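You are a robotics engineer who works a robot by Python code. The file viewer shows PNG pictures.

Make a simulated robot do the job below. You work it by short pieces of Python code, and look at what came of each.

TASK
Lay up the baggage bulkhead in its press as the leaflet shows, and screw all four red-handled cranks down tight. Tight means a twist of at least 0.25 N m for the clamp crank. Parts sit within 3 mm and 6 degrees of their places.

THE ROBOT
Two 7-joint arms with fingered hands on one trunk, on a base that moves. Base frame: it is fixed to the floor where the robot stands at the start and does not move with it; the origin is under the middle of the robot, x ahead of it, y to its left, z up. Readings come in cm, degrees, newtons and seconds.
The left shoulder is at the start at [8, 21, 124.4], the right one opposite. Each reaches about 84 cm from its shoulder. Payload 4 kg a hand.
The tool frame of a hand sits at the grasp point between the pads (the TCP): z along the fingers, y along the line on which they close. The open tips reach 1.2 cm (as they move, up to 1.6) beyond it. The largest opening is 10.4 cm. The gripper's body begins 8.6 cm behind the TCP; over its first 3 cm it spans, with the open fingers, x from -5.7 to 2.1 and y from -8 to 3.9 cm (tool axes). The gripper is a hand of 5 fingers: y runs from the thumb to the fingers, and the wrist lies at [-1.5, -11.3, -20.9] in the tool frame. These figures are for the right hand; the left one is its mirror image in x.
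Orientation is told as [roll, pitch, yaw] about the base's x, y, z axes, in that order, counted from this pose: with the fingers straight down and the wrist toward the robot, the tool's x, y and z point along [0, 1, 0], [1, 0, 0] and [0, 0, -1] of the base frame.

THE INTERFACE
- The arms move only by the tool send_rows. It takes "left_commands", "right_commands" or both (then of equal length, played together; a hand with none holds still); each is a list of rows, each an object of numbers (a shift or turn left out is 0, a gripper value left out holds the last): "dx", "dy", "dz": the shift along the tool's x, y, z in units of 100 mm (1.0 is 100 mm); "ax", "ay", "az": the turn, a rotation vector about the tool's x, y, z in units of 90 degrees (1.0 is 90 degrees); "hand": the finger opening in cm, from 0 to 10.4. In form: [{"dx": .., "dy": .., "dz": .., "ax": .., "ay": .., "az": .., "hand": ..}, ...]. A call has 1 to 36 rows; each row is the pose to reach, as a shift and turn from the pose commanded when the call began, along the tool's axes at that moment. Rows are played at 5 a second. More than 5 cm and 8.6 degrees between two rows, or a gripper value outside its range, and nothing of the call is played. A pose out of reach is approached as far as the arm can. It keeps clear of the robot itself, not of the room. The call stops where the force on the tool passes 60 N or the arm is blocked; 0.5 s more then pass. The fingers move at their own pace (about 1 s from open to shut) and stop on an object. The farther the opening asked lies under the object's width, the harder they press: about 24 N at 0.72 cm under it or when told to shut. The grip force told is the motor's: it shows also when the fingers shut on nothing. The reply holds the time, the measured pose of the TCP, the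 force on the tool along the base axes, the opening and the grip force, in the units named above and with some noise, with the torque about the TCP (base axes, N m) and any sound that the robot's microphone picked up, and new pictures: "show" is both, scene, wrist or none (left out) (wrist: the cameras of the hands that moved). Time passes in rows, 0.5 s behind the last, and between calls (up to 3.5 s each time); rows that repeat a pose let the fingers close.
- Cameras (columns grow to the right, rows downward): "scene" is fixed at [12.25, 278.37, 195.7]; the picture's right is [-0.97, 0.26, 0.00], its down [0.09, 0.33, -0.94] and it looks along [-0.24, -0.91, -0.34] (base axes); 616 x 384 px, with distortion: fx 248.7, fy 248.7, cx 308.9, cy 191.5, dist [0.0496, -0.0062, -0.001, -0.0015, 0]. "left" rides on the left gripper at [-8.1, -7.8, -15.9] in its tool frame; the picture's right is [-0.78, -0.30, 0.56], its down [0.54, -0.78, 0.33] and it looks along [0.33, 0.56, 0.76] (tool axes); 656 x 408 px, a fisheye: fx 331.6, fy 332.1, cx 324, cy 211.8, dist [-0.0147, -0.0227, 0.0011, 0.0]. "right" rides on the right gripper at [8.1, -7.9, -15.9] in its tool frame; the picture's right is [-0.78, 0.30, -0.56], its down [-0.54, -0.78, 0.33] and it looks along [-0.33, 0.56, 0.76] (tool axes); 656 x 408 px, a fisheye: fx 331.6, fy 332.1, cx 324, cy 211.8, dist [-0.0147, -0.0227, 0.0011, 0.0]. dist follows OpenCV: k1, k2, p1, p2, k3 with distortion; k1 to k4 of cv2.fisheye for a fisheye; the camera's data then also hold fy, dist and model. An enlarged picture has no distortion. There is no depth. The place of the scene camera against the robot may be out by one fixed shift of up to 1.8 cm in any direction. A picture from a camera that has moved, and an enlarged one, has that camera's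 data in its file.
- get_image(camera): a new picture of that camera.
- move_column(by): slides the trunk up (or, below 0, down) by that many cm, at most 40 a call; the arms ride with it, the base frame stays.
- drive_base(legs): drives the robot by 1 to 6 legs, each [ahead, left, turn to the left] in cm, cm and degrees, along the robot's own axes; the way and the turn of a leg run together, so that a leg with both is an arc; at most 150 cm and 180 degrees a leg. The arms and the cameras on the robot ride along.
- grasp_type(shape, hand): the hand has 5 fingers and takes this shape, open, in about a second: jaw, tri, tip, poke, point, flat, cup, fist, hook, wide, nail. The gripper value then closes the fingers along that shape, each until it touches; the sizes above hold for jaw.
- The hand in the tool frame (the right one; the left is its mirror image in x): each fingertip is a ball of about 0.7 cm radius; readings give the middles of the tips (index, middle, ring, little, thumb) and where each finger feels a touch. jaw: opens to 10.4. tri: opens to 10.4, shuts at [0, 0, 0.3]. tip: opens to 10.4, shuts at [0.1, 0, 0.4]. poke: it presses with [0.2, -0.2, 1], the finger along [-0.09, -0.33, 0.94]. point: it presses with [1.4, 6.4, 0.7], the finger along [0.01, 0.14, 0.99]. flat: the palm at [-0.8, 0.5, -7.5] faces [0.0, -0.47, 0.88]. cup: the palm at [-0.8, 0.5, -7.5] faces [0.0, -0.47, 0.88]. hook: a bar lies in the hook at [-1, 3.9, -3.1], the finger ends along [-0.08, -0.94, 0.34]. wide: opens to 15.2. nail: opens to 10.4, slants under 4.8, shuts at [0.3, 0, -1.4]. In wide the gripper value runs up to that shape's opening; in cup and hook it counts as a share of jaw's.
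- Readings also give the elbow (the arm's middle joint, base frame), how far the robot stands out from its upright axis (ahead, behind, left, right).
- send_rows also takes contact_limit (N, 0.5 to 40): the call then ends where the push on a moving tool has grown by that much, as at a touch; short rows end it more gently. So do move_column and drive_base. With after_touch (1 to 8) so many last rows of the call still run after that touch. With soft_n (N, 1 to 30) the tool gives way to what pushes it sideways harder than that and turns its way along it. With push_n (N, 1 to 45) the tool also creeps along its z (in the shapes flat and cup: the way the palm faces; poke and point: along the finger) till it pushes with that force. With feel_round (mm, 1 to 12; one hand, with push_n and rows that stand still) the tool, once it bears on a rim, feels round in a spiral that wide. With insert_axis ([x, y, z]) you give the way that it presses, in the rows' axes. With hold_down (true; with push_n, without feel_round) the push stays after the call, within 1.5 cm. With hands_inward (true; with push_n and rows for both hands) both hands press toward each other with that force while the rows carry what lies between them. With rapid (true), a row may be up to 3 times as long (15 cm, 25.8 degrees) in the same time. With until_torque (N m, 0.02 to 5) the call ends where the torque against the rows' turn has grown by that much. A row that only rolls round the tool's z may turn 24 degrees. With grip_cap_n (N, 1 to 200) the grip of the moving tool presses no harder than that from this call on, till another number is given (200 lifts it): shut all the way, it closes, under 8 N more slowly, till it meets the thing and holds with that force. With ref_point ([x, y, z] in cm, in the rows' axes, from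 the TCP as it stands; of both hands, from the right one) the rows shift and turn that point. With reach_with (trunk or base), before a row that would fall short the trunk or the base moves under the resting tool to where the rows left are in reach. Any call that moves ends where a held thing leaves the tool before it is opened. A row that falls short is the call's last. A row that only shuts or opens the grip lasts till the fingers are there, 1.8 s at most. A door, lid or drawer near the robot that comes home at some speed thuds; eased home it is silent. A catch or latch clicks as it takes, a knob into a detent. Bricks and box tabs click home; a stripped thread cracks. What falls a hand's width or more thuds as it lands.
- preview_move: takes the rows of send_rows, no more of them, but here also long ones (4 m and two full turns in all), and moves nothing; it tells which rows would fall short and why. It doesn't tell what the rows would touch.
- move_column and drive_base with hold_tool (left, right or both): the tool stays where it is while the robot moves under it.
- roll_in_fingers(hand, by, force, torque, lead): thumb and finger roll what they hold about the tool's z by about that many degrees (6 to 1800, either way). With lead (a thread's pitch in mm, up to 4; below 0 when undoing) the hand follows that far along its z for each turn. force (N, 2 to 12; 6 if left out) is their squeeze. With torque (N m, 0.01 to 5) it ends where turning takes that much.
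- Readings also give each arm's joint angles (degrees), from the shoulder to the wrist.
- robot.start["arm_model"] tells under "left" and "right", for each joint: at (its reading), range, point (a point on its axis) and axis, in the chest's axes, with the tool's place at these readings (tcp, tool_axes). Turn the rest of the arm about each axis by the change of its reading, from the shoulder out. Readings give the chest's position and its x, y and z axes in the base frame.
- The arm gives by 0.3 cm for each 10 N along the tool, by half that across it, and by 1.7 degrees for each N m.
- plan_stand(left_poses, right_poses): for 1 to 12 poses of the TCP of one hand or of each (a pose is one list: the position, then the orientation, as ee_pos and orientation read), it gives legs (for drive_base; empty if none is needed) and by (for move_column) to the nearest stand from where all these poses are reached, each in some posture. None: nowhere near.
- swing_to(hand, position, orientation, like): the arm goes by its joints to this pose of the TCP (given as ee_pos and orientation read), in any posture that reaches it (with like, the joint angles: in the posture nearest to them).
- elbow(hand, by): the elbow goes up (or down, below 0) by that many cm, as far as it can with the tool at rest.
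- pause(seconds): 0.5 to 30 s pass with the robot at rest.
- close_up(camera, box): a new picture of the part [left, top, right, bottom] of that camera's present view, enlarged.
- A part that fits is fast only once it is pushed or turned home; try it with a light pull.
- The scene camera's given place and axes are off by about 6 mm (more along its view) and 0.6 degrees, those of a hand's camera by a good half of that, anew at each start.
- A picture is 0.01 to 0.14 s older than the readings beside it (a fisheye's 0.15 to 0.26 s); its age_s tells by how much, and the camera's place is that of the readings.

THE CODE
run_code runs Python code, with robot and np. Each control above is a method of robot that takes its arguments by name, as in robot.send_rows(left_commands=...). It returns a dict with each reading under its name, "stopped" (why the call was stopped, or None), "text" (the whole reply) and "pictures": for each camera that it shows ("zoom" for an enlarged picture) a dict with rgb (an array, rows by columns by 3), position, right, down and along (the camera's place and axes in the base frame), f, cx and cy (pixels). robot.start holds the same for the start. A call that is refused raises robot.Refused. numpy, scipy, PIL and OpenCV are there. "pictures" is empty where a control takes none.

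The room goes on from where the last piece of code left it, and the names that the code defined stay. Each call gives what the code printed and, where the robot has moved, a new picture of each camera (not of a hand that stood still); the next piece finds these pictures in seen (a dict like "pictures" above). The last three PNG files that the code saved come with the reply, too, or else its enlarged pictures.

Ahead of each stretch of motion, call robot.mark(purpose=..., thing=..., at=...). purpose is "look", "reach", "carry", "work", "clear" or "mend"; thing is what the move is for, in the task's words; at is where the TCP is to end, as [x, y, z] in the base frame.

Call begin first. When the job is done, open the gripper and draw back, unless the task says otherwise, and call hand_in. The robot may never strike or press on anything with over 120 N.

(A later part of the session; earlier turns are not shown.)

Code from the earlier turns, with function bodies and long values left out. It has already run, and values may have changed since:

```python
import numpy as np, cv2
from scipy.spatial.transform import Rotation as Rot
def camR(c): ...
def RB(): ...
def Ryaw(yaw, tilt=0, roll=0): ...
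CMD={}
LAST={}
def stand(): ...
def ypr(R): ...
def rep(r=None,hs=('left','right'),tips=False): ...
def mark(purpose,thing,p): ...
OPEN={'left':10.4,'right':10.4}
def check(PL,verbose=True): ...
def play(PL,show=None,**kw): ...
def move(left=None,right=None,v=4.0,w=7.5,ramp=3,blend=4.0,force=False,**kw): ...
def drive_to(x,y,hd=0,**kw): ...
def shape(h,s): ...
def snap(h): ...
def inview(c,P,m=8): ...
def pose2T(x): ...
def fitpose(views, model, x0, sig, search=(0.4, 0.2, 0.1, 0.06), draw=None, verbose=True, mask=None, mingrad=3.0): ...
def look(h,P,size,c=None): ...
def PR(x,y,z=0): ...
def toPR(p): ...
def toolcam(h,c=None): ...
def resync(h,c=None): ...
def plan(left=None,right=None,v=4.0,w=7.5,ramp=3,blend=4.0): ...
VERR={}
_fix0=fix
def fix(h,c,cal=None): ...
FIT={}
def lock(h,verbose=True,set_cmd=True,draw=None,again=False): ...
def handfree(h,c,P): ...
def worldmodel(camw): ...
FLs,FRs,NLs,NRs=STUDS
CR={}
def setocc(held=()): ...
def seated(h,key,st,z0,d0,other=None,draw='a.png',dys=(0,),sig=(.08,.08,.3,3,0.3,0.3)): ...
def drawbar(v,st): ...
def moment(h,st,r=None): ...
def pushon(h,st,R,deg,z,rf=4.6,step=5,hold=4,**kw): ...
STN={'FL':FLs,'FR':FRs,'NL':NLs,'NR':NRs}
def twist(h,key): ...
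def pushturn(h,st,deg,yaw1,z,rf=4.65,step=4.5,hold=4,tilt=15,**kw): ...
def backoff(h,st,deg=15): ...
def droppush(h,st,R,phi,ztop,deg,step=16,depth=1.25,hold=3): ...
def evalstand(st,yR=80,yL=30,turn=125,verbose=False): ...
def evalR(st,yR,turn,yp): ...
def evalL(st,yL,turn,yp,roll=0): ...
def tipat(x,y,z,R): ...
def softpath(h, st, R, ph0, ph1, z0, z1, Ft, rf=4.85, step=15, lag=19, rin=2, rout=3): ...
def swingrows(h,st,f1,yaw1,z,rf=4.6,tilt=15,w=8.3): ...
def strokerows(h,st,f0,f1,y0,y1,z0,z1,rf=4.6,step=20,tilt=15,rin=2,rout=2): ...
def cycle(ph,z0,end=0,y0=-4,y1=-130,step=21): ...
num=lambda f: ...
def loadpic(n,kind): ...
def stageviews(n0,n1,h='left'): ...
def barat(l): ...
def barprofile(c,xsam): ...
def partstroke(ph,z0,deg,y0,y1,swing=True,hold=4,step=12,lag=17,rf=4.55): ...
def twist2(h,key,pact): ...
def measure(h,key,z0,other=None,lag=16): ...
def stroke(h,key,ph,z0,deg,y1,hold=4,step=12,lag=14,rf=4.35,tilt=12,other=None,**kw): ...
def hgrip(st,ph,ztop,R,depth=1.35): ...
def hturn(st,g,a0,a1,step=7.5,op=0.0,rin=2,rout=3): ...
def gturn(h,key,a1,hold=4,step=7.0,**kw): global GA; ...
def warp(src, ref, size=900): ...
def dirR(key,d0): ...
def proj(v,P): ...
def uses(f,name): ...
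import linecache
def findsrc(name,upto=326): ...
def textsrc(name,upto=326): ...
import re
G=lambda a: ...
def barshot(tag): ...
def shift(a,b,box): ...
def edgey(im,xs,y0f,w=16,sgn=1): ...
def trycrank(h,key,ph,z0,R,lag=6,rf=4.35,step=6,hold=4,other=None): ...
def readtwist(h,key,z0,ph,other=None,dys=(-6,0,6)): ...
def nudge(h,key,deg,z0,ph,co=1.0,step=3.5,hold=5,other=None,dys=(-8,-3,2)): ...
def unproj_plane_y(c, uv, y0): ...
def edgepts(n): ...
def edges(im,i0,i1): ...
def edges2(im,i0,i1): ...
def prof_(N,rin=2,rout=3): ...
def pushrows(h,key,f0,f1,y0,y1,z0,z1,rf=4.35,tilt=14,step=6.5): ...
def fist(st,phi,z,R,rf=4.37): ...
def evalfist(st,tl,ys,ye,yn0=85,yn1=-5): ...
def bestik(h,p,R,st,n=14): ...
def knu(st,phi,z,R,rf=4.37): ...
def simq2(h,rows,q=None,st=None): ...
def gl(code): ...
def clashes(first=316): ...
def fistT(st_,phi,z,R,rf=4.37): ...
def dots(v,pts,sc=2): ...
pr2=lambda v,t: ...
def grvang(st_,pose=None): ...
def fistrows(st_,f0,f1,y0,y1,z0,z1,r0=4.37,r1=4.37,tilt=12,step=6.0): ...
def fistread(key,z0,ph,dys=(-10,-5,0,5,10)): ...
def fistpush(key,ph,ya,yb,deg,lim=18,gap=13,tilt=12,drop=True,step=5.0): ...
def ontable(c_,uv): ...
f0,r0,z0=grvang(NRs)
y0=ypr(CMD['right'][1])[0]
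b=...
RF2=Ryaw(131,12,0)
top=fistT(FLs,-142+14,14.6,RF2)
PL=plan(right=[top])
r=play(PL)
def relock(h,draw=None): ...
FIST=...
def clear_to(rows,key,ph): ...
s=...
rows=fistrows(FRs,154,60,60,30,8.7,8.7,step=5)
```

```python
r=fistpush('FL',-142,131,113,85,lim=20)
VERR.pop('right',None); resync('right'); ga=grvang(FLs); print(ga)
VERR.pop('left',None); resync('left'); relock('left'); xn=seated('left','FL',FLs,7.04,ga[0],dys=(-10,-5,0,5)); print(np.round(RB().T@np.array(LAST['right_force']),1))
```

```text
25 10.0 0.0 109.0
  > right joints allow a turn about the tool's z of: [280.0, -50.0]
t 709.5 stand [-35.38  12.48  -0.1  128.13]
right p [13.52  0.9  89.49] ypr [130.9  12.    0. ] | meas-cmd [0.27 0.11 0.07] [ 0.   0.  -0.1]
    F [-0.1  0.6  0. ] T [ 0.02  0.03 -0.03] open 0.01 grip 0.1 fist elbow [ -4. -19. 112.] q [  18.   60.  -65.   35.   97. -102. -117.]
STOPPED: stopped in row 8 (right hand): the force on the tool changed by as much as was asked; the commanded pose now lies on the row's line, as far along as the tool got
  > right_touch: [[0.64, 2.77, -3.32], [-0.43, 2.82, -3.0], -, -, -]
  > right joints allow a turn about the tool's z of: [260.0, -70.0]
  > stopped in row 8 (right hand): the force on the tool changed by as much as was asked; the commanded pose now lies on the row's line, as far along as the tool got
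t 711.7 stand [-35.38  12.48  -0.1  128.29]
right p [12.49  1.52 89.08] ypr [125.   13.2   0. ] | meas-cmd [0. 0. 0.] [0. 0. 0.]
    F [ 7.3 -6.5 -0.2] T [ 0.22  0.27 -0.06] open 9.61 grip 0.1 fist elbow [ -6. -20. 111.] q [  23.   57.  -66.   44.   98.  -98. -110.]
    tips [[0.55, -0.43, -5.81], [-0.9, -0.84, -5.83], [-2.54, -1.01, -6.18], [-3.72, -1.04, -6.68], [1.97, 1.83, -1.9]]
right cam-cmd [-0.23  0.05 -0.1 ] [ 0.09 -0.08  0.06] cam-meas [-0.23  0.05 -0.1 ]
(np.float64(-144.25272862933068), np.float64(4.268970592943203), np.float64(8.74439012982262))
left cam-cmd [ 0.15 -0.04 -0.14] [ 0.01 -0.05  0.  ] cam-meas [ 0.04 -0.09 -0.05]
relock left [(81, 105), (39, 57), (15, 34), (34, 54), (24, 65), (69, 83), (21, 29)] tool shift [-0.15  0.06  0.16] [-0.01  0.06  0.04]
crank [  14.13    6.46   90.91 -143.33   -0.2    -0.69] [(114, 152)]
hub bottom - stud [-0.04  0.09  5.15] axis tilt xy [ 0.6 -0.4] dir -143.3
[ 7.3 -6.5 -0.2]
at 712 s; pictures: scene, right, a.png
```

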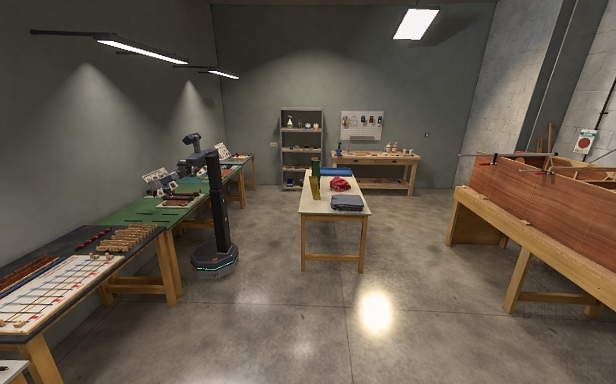

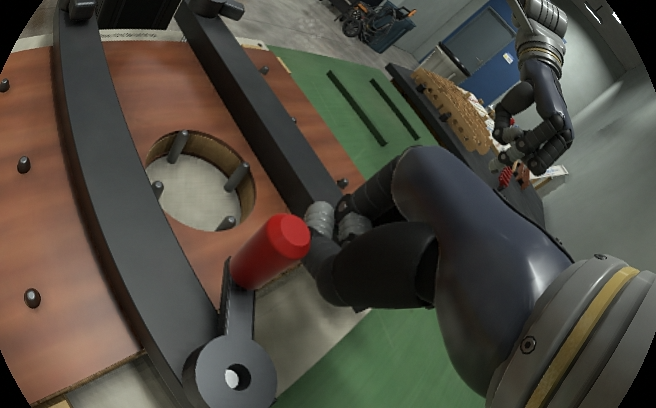

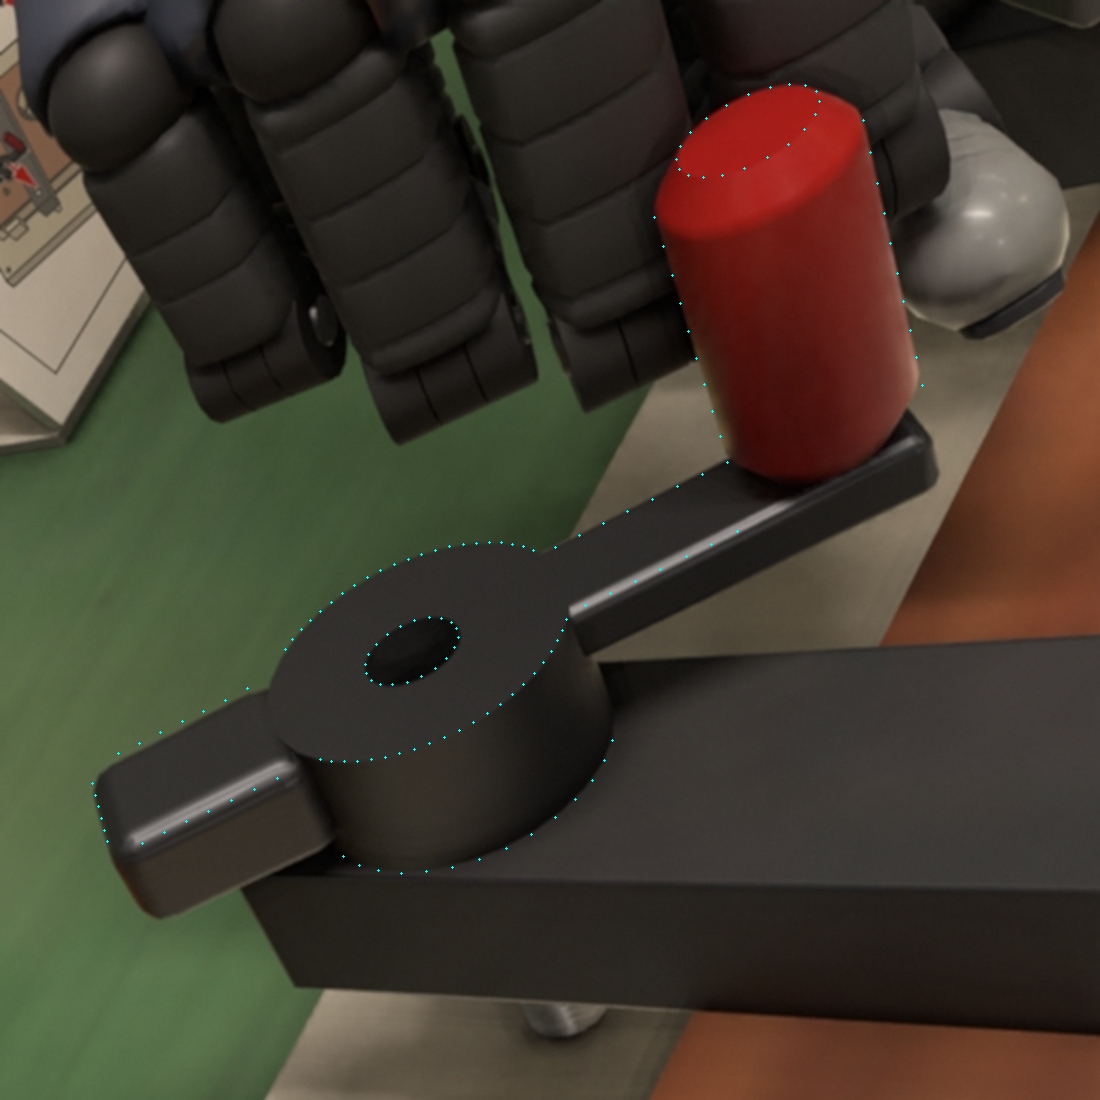

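```python
CR['FL']=np.r_[PR(*FLs,7.05),-143,0,0]
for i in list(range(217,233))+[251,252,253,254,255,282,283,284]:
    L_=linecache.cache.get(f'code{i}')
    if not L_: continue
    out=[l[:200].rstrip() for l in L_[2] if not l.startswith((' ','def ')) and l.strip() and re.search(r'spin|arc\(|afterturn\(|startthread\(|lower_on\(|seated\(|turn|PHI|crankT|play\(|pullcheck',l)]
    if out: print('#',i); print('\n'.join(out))
```

```text
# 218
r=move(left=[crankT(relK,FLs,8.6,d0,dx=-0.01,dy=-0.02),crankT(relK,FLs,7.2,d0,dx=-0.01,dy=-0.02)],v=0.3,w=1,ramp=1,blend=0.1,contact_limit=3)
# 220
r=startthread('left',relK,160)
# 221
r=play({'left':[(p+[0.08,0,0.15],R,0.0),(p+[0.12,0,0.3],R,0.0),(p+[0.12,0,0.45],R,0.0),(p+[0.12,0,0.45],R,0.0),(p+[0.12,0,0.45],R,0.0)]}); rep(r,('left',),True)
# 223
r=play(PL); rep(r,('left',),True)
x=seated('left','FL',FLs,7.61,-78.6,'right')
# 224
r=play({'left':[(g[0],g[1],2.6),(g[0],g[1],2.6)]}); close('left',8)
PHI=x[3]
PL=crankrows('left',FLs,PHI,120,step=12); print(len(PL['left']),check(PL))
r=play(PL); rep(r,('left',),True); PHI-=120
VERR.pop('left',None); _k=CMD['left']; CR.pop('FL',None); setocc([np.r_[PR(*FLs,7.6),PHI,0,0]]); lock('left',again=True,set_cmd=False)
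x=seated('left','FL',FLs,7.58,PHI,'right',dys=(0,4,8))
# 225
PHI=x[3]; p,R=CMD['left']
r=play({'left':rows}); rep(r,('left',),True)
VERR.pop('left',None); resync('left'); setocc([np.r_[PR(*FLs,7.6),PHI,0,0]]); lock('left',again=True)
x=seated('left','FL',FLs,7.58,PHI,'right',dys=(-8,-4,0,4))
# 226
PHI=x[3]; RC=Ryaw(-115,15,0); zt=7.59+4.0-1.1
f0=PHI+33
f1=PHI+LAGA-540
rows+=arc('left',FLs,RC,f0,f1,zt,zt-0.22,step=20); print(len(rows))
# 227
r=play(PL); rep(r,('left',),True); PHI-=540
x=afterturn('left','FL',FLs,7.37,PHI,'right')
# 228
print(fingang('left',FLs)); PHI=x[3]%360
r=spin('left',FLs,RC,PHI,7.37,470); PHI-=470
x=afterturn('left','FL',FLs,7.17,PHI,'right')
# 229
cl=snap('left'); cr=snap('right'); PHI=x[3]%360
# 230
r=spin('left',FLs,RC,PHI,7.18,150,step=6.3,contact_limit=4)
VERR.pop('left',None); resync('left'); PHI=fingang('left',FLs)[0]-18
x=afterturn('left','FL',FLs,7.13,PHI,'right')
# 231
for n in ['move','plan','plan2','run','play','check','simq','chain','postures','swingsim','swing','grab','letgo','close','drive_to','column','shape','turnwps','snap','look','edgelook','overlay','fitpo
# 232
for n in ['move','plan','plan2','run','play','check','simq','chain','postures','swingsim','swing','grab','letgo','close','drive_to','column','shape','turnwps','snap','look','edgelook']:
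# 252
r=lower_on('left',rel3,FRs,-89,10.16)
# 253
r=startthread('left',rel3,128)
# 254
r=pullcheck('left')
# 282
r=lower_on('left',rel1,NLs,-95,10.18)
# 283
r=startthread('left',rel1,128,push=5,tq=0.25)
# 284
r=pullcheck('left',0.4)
at 712 s; pictures: none, as the robot has not moved
```

```python
f0,r0,z0=grvang(FLs); y0=ypr(CMD['right'][1])[0]; print(f0,r0,z0,y0)
b=[fistT(FLs,f0+a,z0+dz,Ryaw(y0+w,12,0),r0) for a,dz,w in ((7,0.1,0.5),(12,1.4,1),(13,3.7,0),(13,5.6,-4))]
RF3=Ryaw(62,12,0); top=fistT(FRs,141+14,14.6,RF3)
old=CMD['right']; CMD['right']=b[-1][:2]
PL=plan(right=[(b[-1][0]+[-0.6,-1.0,0.7],Ryaw(112,12,0),0.0),top],blend=2,ramp=2); CMD['right']=old
rows=b+PL['right']; s=simq2('right',rows); print(len(rows),s[:,3].min().round(),s[-1].round(),clear_to(rows,'FR',141),clear_to(rows,'FL',-143)); assert s[:,3].min()>6 and check({'right':rows}) and clear_to(rows,'FR',141).min()>0.7
mark('reach','crank',top[0]); r=play({'right':rows}); rep(r,('right',),True)
VERR.pop('right',None); VERR.pop('left',None); resync('right'); relock('right'); print(grvang(FRs)); resync('left'); relock('left')
xn=seated('right','FR',FRs,7.04,141,other='left',dys=(-3,0,3))
```

```text
-144.25272862933068 4.268970592943203 8.74439012982262 125.09
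15 15.0 [-25. -24. 103.  31.   0.  76.  34. -72.  97.  75. -80. -57.] [1.1 1.2 1.4 2.3 2.2 2.1 1.8 1.7 1.7 2.1 2.2 2.3 2.5 2.5 2.5] [0.3 0.7 1.2 2.1 2.5 3.2 3.9 4.6 5.4 6.2 7.  7.9 8.4 8.5 8.5]
  > right joints allow a turn about the tool's z of: [140.0, -150.0]
t 715.1 stand [-35.38  12.48  -0.1  128.13]
right p [ 8.72 -7.43 94.96] ypr [62.5 11.4 -0.7] | meas-cmd [-0.04  0.45  0.06] [-0.9 -0.3  0.4]
    F [ 0.1 -0.4 -0.7] T [-0.01 -0.01 -0.03] open 0.01 grip 0.0 fist elbow [-25. -25. 103.] q [ 75.  33. -71.  99.  73. -80. -56.]
    tips [[0.57, -0.45, -5.81], [-0.99, -0.69, -5.74], [-2.54, -1.01, -6.18], [-3.72, -1.04, -6.68], [1.97, 1.83, -1.9]]
right cam-cmd [-0.22  0.36  0.21] [-0.93 -0.27  0.31] cam-meas [-0.19 -0.09  0.15]
relock right [(59, 87), (77, 100), (58, 73), (42, 76), (40, 55), (46, 74), (61, 78)] tool shift [-0.    0.06 -0.15] [ 0.16 -0.05 -0.03]
(np.float64(151.17256805221285), np.float64(4.817356164669212), np.float64(14.637309685319678))
left cam-cmd [ 0.11 -0.01  0.04] [ 0.03 -0.21 -0.07] cam-meas [ 0.03 -0.18  0.13]
relock left [(84, 105), (40, 59), (16, 31), (32, 56), (19, 69), (68, 83), (23, 31)] tool shift [-0.07 -0.04 -0.07] [-0.01  0.25  0.02]
crank [ 14.16  -7.22  90.81 140.02  -0.13   0.1 ] [(31, 148), (85, 152)]
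hub bottom - stud [ 0.05 -0.01  5.06] axis tilt xy [ 0.2 -0. ] dir 140.0
at 715 s; pictures: scene, right, a.png
```

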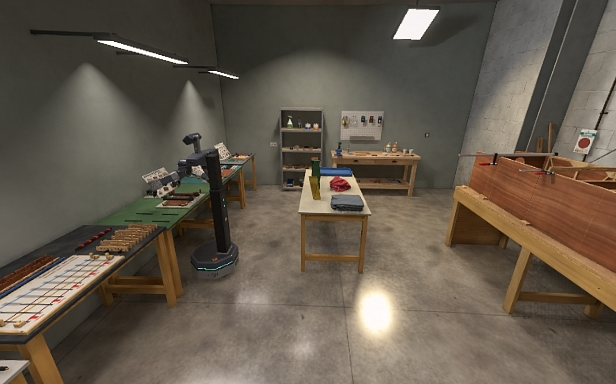

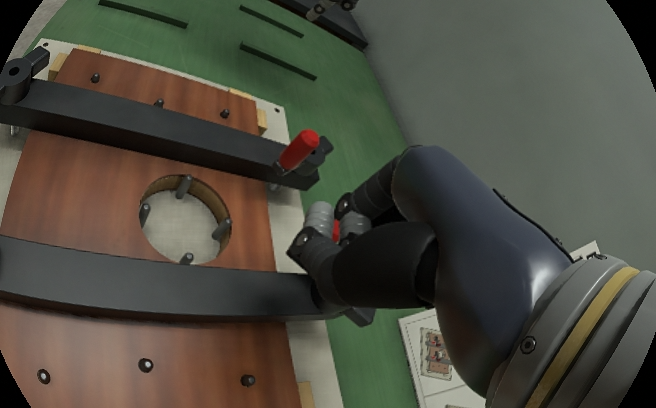

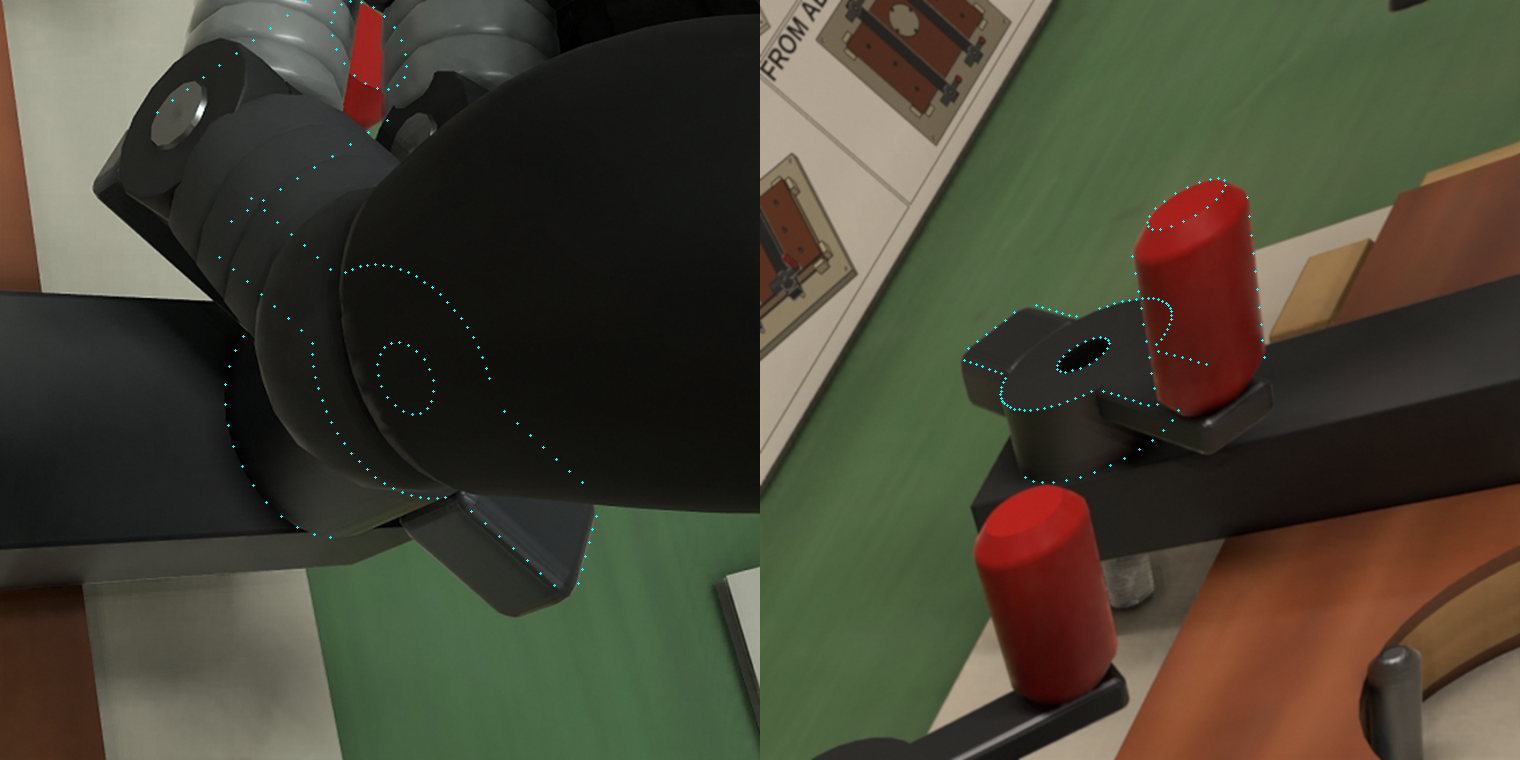

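```python
for ya,yb in ((60,22),(60,35)):
    rows=fistrows(FRs,153,140-75,ya,yb,8.7,8.7,step=5); s=simq2('right',rows); print(ya,yb,s[::3,3].round(),s[-1].round(),clear_to(rows,'FL',-143).min(),check({'right':[CMD['right']+(0.0,)]+rows}))
rows=fistrows(FRs,153,140-75,60,22,8.7,8.7,step=5); yb=22 if simq2('right',rows)[:,3].min()>7 else 35
r=fistpush('FR',140,60,yb,75,lim=20)
VERR.pop('right',None); resync('right'); ga=grvang(FRs); print(ga)
VERR.pop('left',None); resync('left'); relock('left'); xn=seated('left','FR',FRs,7.04,ga[0],dys=(-10,-5,0,5)); print(np.round(RB().T@np.array(LAST['right_force']),1))
```

```text
60 22 [26. 24. 21. 20. 19. 20. 22.] [-29. -10.  98.  23.   0.  84.   4. -81. 103.  25. -59. -28.] 3.8 True
60 35 [27. 26. 26. 27. 28. 30. 32.] [-27. -17.  99.  32.   0.  75.  17. -76.  97.  44. -60. -37.] 4.2 True
23 19.0 0.0 98.0
  > right joints allow a turn about the tool's z of: [130.0, -150.0]
t 716.4 stand [-35.38  12.48  -0.1  128.1 ]
right p [ 8.93 -7.85 89.47] ypr [60.4 11.6 -0.1] | meas-cmd [ 0.19 -0.15  0.05] [-0.4  0.1  0.2]
    F [ 0.3 -0.4 -0.5] T [-0.01 -0.01 -0.01] open 0.01 grip 0.0 fist elbow [-27. -22. 101.] q [ 78.  27. -75.  93.  70. -75. -64.]
STOPPED: stopped in row 11 (right hand): the force on the tool changed by as much as was asked; the commanded pose now lies on the row's line, as far along as the tool got
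  > right_touch: [[0.57, 2.94, -3.35], [-0.46, 2.86, -3.02], -, -, -]
  > right joints allow a turn about the tool's z of: [120.0, -180.0]
  > stopped in row 11 (right hand): the force on the tool changed by as much as was asked; the commanded pose now lies on the row's line, as far along as the tool got
t 719.1 stand [-35.36  12.48  -0.1  128.03]
right p [10.15 -5.51 89.22] ypr [42.6 13.4 -0.5] | meas-cmd [0. 0. 0.] [0. 0. 0.]
    F [-7.1 -4.3 -0.1] T [ 0.18 -0.22  0.05] open 9.6 grip 0.1 fist elbow [-30. -15.  98.] q [ 90.  12. -82. 101.  50. -68. -52.]
    tips [[0.6, -0.47, -5.81], [-0.91, -0.66, -5.59], [-2.54, -1.01, -6.18], [-3.72, -1.04, -6.68], [1.97, 1.83, -1.9]]
right cam-cmd [-0.09 -0.06  0.01] [-0.02  0.    0.04] cam-meas [-0.09 -0.06  0.01]
(np.float64(119.29940835419146), np.float64(4.034397257291471), np.float64(8.997020293329683))
left cam-cmd [-0.05 -0.07  0.  ] [ 0.08 -0.17 -0.04] cam-meas [ 0.04 -0.15 -0.04]
relock left [(86, 105), (10, 27), (16, 41), (10, 24), (11, 38), (71, 82)] tool shift [ 0.09  0.18 -0.01] [-0.56  0.44  0.03]
crank [ 14.2   -7.23  90.98 119.54   0.08   0.31] [(61, 152)]
hub bottom - stud [ 0.08 -0.02  5.22] axis tilt xy [0.2 0.2] dir 119.5
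[-7.1 -4.3 -0.1]
at 719 s; pictures: scene, right, a.png
```

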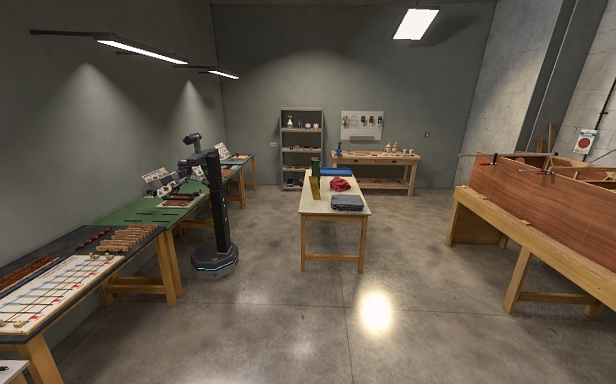

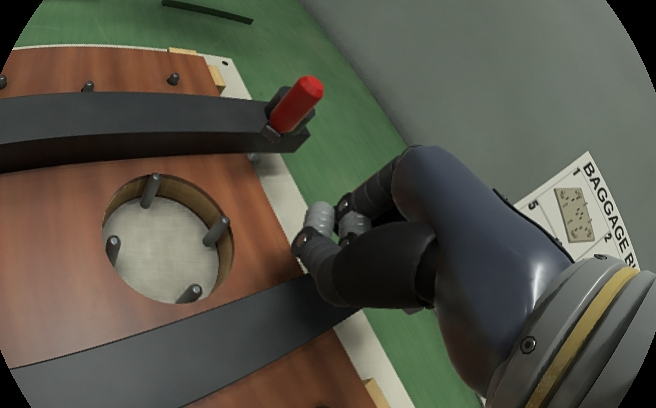

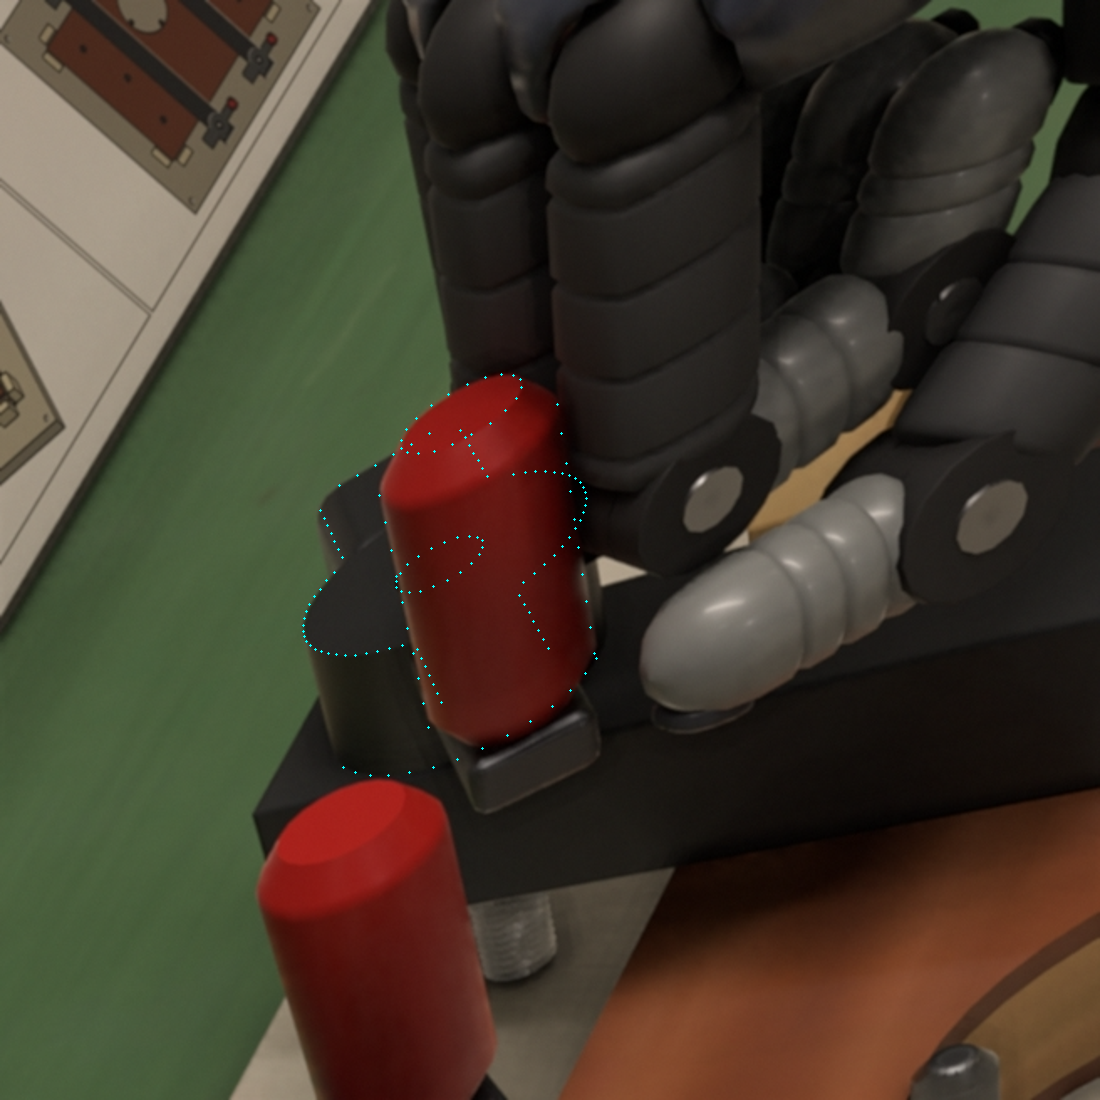

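```python
import inspect
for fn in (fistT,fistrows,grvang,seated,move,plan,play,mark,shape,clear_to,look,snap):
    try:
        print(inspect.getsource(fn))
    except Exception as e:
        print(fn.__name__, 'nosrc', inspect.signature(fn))
print(grvang(FRs))
print(CMD['right'], OPEN)
print(LAST['text'] if 'text' in LAST else LAST)
```

```text
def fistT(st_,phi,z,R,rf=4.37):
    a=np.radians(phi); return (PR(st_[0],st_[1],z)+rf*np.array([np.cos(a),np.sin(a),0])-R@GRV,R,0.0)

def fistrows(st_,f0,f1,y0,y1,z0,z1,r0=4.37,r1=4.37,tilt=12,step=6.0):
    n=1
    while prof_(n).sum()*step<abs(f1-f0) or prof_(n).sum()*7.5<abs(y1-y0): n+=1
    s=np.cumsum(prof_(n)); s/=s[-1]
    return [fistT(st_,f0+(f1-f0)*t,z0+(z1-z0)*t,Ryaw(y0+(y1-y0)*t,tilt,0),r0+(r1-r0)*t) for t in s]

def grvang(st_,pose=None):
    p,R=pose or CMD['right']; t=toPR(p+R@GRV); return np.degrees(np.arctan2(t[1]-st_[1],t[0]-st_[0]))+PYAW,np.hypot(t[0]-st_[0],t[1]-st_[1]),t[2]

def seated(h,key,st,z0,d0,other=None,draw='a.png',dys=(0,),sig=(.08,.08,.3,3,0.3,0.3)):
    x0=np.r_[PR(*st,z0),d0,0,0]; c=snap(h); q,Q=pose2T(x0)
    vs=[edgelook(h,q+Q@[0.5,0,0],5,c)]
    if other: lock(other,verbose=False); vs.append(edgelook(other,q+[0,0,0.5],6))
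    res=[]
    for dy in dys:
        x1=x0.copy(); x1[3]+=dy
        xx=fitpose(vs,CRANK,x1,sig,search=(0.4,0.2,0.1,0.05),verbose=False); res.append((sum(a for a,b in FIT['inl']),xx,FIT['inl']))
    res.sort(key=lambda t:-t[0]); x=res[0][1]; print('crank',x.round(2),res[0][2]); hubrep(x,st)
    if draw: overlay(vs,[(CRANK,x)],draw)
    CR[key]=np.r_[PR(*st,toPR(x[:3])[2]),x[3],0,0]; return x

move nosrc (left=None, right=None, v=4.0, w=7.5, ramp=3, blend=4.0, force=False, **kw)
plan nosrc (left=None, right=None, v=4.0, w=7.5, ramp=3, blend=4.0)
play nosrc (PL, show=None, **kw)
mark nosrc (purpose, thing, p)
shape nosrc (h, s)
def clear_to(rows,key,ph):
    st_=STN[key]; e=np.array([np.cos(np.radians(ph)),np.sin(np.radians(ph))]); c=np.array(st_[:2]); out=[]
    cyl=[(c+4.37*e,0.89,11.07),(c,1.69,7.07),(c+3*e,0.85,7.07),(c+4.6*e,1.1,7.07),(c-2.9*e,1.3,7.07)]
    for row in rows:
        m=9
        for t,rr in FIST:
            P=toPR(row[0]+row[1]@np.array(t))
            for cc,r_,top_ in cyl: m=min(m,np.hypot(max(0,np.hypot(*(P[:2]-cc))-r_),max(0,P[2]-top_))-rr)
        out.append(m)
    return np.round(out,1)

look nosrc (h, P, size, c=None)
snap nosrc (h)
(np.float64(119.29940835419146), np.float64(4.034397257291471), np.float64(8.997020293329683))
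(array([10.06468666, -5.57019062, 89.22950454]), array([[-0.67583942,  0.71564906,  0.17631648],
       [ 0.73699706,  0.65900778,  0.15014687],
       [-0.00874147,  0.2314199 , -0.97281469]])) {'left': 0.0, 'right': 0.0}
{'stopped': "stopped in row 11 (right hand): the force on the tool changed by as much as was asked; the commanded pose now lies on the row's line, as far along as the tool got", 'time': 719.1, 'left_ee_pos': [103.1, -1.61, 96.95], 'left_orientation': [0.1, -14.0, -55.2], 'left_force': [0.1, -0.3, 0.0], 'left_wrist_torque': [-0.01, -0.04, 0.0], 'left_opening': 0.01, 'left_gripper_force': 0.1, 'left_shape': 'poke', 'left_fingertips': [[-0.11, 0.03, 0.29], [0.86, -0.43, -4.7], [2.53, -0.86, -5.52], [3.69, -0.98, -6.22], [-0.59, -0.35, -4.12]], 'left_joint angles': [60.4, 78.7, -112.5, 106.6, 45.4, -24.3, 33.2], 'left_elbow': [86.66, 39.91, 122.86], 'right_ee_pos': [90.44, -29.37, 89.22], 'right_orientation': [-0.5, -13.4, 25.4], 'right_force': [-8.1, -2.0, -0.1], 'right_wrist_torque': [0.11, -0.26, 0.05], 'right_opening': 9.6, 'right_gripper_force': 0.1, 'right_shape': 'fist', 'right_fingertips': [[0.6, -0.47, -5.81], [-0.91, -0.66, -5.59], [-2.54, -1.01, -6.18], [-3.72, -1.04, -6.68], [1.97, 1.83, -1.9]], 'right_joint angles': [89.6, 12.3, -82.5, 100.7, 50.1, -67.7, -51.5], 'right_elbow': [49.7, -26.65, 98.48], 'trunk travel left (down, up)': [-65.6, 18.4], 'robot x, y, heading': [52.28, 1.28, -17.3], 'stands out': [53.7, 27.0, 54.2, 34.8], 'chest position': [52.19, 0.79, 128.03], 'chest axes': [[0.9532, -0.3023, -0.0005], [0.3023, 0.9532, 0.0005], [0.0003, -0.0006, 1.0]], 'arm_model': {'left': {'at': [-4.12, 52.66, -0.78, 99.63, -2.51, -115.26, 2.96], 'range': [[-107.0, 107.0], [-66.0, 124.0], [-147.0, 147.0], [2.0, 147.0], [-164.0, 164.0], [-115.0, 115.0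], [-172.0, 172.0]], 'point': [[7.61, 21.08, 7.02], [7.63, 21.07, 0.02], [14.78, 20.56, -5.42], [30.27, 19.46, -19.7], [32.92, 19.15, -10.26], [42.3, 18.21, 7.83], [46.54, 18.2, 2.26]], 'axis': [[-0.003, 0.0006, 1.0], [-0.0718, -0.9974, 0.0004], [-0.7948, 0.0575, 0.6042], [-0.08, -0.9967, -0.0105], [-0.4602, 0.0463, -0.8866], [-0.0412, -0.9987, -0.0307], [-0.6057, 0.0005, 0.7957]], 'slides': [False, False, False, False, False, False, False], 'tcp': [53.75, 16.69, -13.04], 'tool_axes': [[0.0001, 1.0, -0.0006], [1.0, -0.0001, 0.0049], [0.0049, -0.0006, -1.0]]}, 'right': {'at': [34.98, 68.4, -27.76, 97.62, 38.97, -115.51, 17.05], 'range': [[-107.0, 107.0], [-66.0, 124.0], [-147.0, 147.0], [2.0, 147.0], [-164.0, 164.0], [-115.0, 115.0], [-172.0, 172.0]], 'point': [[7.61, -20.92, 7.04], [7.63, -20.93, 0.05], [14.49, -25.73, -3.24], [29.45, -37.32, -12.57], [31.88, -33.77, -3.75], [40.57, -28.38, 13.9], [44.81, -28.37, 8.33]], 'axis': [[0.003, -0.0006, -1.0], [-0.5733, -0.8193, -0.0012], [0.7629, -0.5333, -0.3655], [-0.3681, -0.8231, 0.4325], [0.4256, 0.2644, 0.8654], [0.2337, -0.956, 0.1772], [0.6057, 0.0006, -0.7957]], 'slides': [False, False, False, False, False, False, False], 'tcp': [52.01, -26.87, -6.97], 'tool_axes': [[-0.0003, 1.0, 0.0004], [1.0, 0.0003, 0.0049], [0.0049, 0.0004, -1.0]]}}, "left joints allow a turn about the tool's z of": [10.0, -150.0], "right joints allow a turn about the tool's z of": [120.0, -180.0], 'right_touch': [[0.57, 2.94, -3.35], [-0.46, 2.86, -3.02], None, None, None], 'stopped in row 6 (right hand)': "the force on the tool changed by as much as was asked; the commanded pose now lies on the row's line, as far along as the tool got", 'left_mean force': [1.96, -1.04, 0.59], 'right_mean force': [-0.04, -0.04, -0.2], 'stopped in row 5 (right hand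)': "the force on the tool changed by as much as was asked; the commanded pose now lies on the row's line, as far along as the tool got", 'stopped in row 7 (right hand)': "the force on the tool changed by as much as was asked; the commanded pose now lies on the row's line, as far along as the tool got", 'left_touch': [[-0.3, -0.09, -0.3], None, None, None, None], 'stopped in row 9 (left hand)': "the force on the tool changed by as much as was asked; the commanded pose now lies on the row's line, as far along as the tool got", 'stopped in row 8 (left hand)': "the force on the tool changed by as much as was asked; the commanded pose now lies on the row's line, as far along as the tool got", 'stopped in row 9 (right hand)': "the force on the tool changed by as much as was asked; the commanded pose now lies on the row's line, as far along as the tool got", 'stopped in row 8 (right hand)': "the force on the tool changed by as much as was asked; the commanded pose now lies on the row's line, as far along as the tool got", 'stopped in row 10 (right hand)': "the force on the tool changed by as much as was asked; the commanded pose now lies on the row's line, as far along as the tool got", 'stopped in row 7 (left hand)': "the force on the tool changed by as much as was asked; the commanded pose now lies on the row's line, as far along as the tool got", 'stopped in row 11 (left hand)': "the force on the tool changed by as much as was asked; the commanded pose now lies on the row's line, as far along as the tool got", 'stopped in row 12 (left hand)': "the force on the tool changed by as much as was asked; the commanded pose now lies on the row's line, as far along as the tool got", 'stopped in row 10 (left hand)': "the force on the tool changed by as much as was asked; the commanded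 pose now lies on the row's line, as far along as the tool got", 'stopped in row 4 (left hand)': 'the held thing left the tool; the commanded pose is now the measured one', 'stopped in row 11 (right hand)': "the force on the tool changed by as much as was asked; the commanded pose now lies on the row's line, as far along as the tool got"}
at 719 s; pictures: none, as the robot has not moved
```

```python
x=seated('left','FR',FRs,7.04,119.5,dys=(0,-6,6))
c=snap('left'); 
from PIL import Image
Image.fromarray(c['rgb']).save('b.png')
c=snap('right'); Image.fromarray(c['rgb']).save('c.png')
print(CR)
```

```text
crank [ 14.19  -7.22  90.98 119.5    0.09   0.32] [(67, 152)]
hub bottom - stud [ 0.07 -0.01  5.23] axis tilt xy [0.2 0.2] dir 119.5
{'FR': array([ 14.10888688,  -7.21644559,  90.98066766, 119.5043737 ,   0.        ,   0.        ]), 'FL': array([  14.15030836,    6.38349133,   90.80425841, -143.        ,    0.        ,    0.        ]), 'NR': array([ -14.39098093,   -7.12964323,   90.70332568, -176.67226018,    0.        ,    0.        ]), 'NL': array([ -14.34955946,    6.47029369,   90.79865614, -113.91489367,    0.        ,    0.        ])}
at 719 s; pictures: a.png, b.png, c.png
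```

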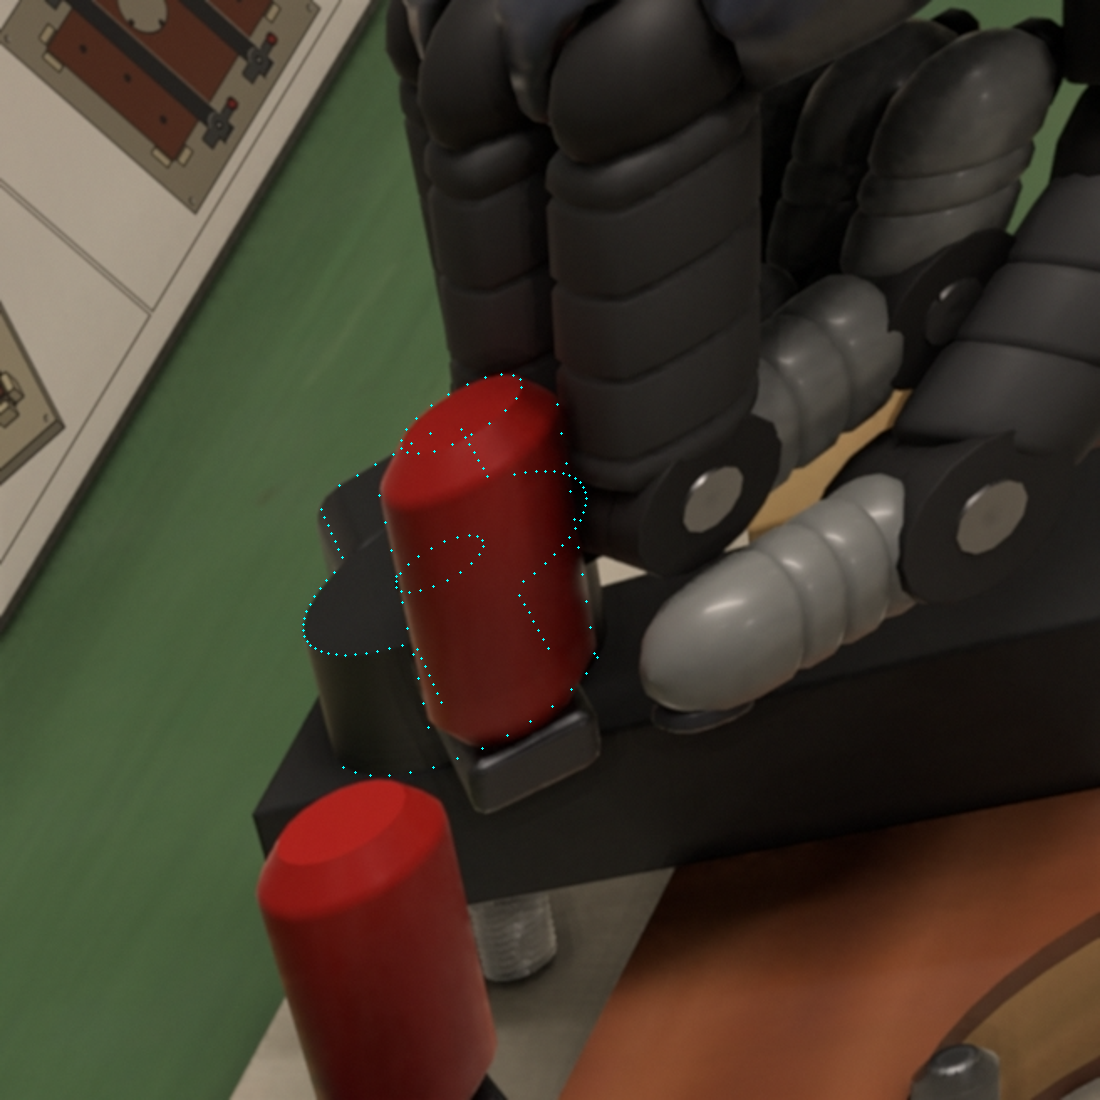

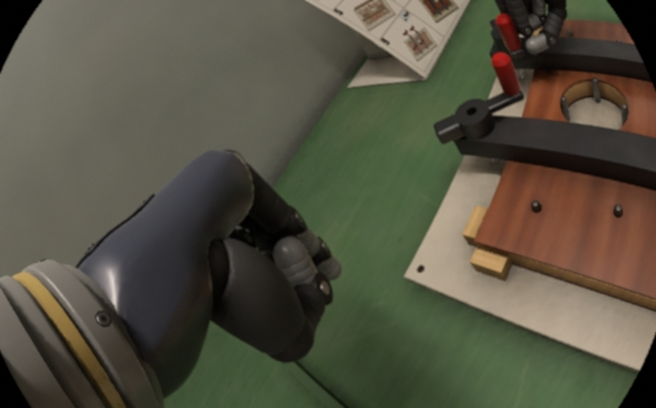

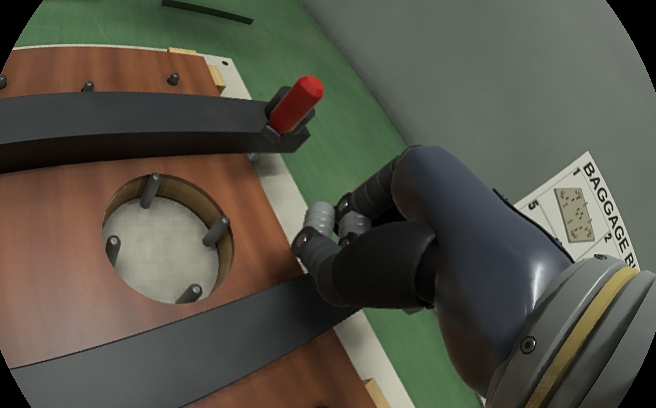

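```python
f0,r0,z0=grvang(FRs); y0=ypr(CMD['right'][1])[0]; print(f0,r0,z0,ypr(CMD['right'][1]))
W=[fistT(FRs,f0+a,z0+dz,Ryaw(y0+w,12,0),r0) for (a,dz,w) in ((8,.1,2),(14,1.5,4),(15,3.8,4),(15,6.5,3))]
pe=np.array([0.0,-22.0,104.0])
W2=W+[(W[-1][0]+[-1.5,-2.5,3.0],Ryaw(y0,12,0),0.0),(pe,Ryaw(30,14,0),0.0)]
PLr=plan(right=W2,v=3.5,w=7,ramp=3,blend=1.0)
for r in PLr['right']: print(r[0].round(1),np.round(ypr(r[1]),1),np.round(grvang(FRs,(r[0],r[1])),1))
print(clear_to(PLr['right'],'FR',119.5)); print(clear_to(PLr['right'],'FL',-143)); print(clear_to(PLr['right'],'NR',-176.6))
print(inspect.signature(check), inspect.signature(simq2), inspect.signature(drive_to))
print(check(PLr))
print(stand())
```

```text
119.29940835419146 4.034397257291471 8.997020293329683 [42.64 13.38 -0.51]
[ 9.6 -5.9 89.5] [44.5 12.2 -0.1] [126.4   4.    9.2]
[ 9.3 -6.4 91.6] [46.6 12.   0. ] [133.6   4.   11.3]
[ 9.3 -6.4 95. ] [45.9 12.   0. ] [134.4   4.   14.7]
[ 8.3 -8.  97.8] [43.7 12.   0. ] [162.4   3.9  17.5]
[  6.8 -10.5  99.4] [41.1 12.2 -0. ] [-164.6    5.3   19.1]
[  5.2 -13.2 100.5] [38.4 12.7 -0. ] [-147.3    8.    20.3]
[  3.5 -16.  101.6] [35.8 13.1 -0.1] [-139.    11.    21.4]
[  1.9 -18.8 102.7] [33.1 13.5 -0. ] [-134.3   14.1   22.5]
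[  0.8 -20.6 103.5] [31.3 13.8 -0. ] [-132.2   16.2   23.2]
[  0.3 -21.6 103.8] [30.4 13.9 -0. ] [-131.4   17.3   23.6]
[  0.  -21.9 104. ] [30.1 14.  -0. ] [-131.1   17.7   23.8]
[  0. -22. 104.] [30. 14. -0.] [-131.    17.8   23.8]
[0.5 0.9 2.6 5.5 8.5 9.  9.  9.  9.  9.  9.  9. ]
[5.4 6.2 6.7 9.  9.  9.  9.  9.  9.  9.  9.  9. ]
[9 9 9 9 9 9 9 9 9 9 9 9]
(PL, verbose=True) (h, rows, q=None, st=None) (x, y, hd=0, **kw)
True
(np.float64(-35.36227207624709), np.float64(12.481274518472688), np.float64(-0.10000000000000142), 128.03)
at 719 s; pictures: scene
```

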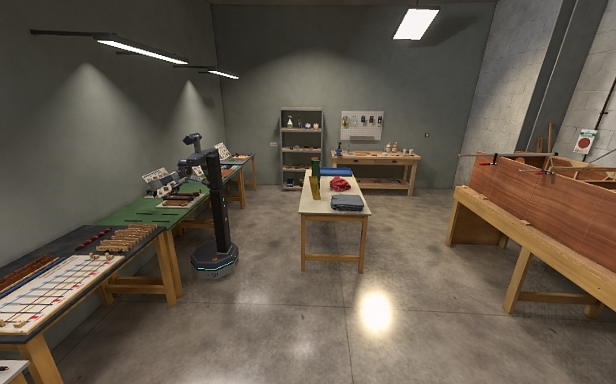

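```python
pl,Rl=CMD['left']; print(pl,ypr(Rl))
WL=[(np.array([4.0,29.0,104.0]),Ryaw(-30,14,0),0.0)]
PL=plan(left=WL,right=W2,v=3.5,w=7,ramp=3,blend=1.0)
print(len(PL['left']),len(PL['right']))
for a,b in zip(PL['left'],PL['right']): print(a[0].round(1),b[0].round(1),np.round(grvang(FRs,(b[0],b[1])),1))
print(clear_to(PL['right'],'FR',119.5))
print(check(PL))
o=simq2('right',PL['right']); print(o if not isinstance(o,(list,tuple)) else [np.round(x,1) if isinstance(x,np.ndarray) else x for x in o])
```

```text
[14.16977017 24.78073516 96.89892298] [-37.83  13.95  -0.61]
12 12
[13.8 25.  97.2] [ 9.6 -5.9 89.5] [126.4   4.    9.2]
[12.9 25.3 97.8] [ 9.3 -6.4 91.6] [133.6   4.   11.3]
[11.7 25.8 98.6] [ 9.3 -6.4 95. ] [134.4   4.   14.7]
[10.4 26.3 99.5] [ 8.3 -8.  97.8] [162.4   3.9  17.5]
[  9.2  26.8 100.4] [  6.8 -10.5  99.4] [-164.6    5.3   19.1]
[  7.9  27.4 101.3] [  5.2 -13.2 100.5] [-147.3    8.    20.3]
[  6.7  27.9 102.1] [  3.5 -16.  101.6] [-139.    11.    21.4]
[  5.4  28.4 103. ] [  1.9 -18.8 102.7] [-134.3   14.1   22.5]
[  4.6  28.7 103.6] [  0.8 -20.6 103.5] [-132.2   16.2   23.2]
[  4.2  28.9 103.9] [  0.3 -21.6 103.8] [-131.4   17.3   23.6]
[  4.  29. 104.] [  0.  -21.9 104. ] [-131.1   17.7   23.8]
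[  4.  29. 104.] [  0. -22. 104.] [-131.    17.8   23.8]
[0.5 0.9 2.6 5.5 8.5 9.  9.  9.  9.  9.  9.  9. ]
True
[[-29.20523887 -16.09563959  99.05073404  18.342342     0.00040279  88.657658    15.23308236 -81.07348029 100.57281766  52.86199859 -70.02162104 -51.61811175]
 [-28.5423819  -18.28800166  99.6850707   21.86760621   0.00098418  85.13239379  19.61450689 -78.2406996  102.59577889  56.43208692 -72.62472172 -49.15889583]
 [-27.59865698 -20.15327662 100.3804773   25.63408405   0.00285548  81.36591595  23.57197863 -74.97351336 106.94631371  57.59667409 -74.89210042 -42.16227458]
 [-27.84298479 -21.02260241 100.76603949  23.82124951   0.00000189  83.17875049  25.57070314 -72.71407085 111.35407423  59.08808821 -78.57732277 -38.30020707]
 [-28.94869553 -21.0501664  100.81633802  18.66550061   0.00000161  88.33449939  25.92079479 -71.14987808 114.56942675  61.30287217 -82.36615722 -38.01331244]
 [-30.24287957 -20.68925015 100.75311435  12.58680985   0.00000166  94.41319015  25.7537525  -69.56165062 116.58404933  64.01227902 -85.88795164 -39.43774114]
 [-31.32792988 -20.61811935 100.85326086   7.47558761   0.00000145  99.52441239  26.38434351 -67.15899605 117.75493516  67.30103382 -89.05035792 -40.59325966]
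 [-32.29767427 -20.8490322  101.11333531   3.27825166   0.00232612 103.72174834  27.74591599 -64.12494779 118.07148019  70.98235926 -91.78714049 -41.48772242]
 [-32.91435552 -21.14541947 101.36984509   0.91846797   0.00023788 106.08153203  28.98749667 -61.87725158 117.81210321  73.53428432 -93.37966186 -41.97913216]
 [-33.16306544 -21.28364792 101.48798487   0.           0.00046275 107.          29.56540287 -60.49908245 117.54542174  74.72180361 -94.24906674 -42.23985429]
 [-33.12804596 -21.2402274  101.45962263   0.00904844   0.00000186 106.99095156  29.51275347 -59.44946775 117.41707414  74.96862293 -94.90362184 -42.42457117]
 [-33.12473069 -21.23559149 101.45669353   0.           0.00010875 107.          29.51426715 -59.22638834 117.38557737  75.03380295 -95.04062721 -42.46257396]]
at 719 s; pictures: scene
```

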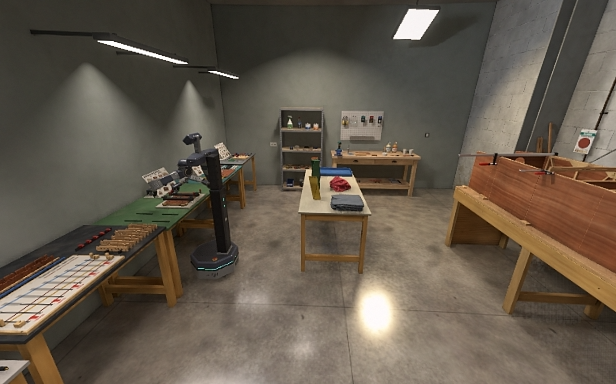

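```python
pe=np.array([3.0,-18.0,105.0])
W2=W+[(W[-1][0]+[-1.2,-2.2,3.0],Ryaw(y0,12,0),0.0),(pe,Ryaw(32,14,0),0.0)]
PL=plan(left=WL,right=W2,v=3.5,w=7,ramp=3,blend=1.0)
print(clear_to(PL['right'],'FR',119.5), check(PL))
mark('clear','far-right crank',pe)
r=play(PL)
rep()
```

```text
[0.5 0.9 2.4 5.3 8.3 9.  9.  9.  9.  9.  9. ] True
t 722.3 stand [-35.38  12.48  -0.1  128.21]
left p [  4.05  28.78 103.77] ypr [-30.2  14.3   0.3] | meas-cmd [ 0.05 -0.22 -0.23] [ 0.1 -0.4 -0.1]
    F [ 0.8  0.9 -0.3] T [-0.03  0.    0.  ] open 0.01 grip 0.0 poke elbow [-26.  63. 125.] q [  84.   83. -109.  134.   41.  -37.   40.]
right p [  3.43 -17.67 104.81] ypr [32.1 13.2  0.1] | meas-cmd [ 0.43  0.33 -0.19] [-0.3  0.7  0.1]
    F [ 0.1 -1.   0.6] T [ 0.01  0.03 -0.02] open 0.0 grip 0.1 fist elbow [-30. -23. 102.] q [ 93.  29. -57. 120.  68. -93. -34.]
at 722 s; pictures: scene, right, left
```

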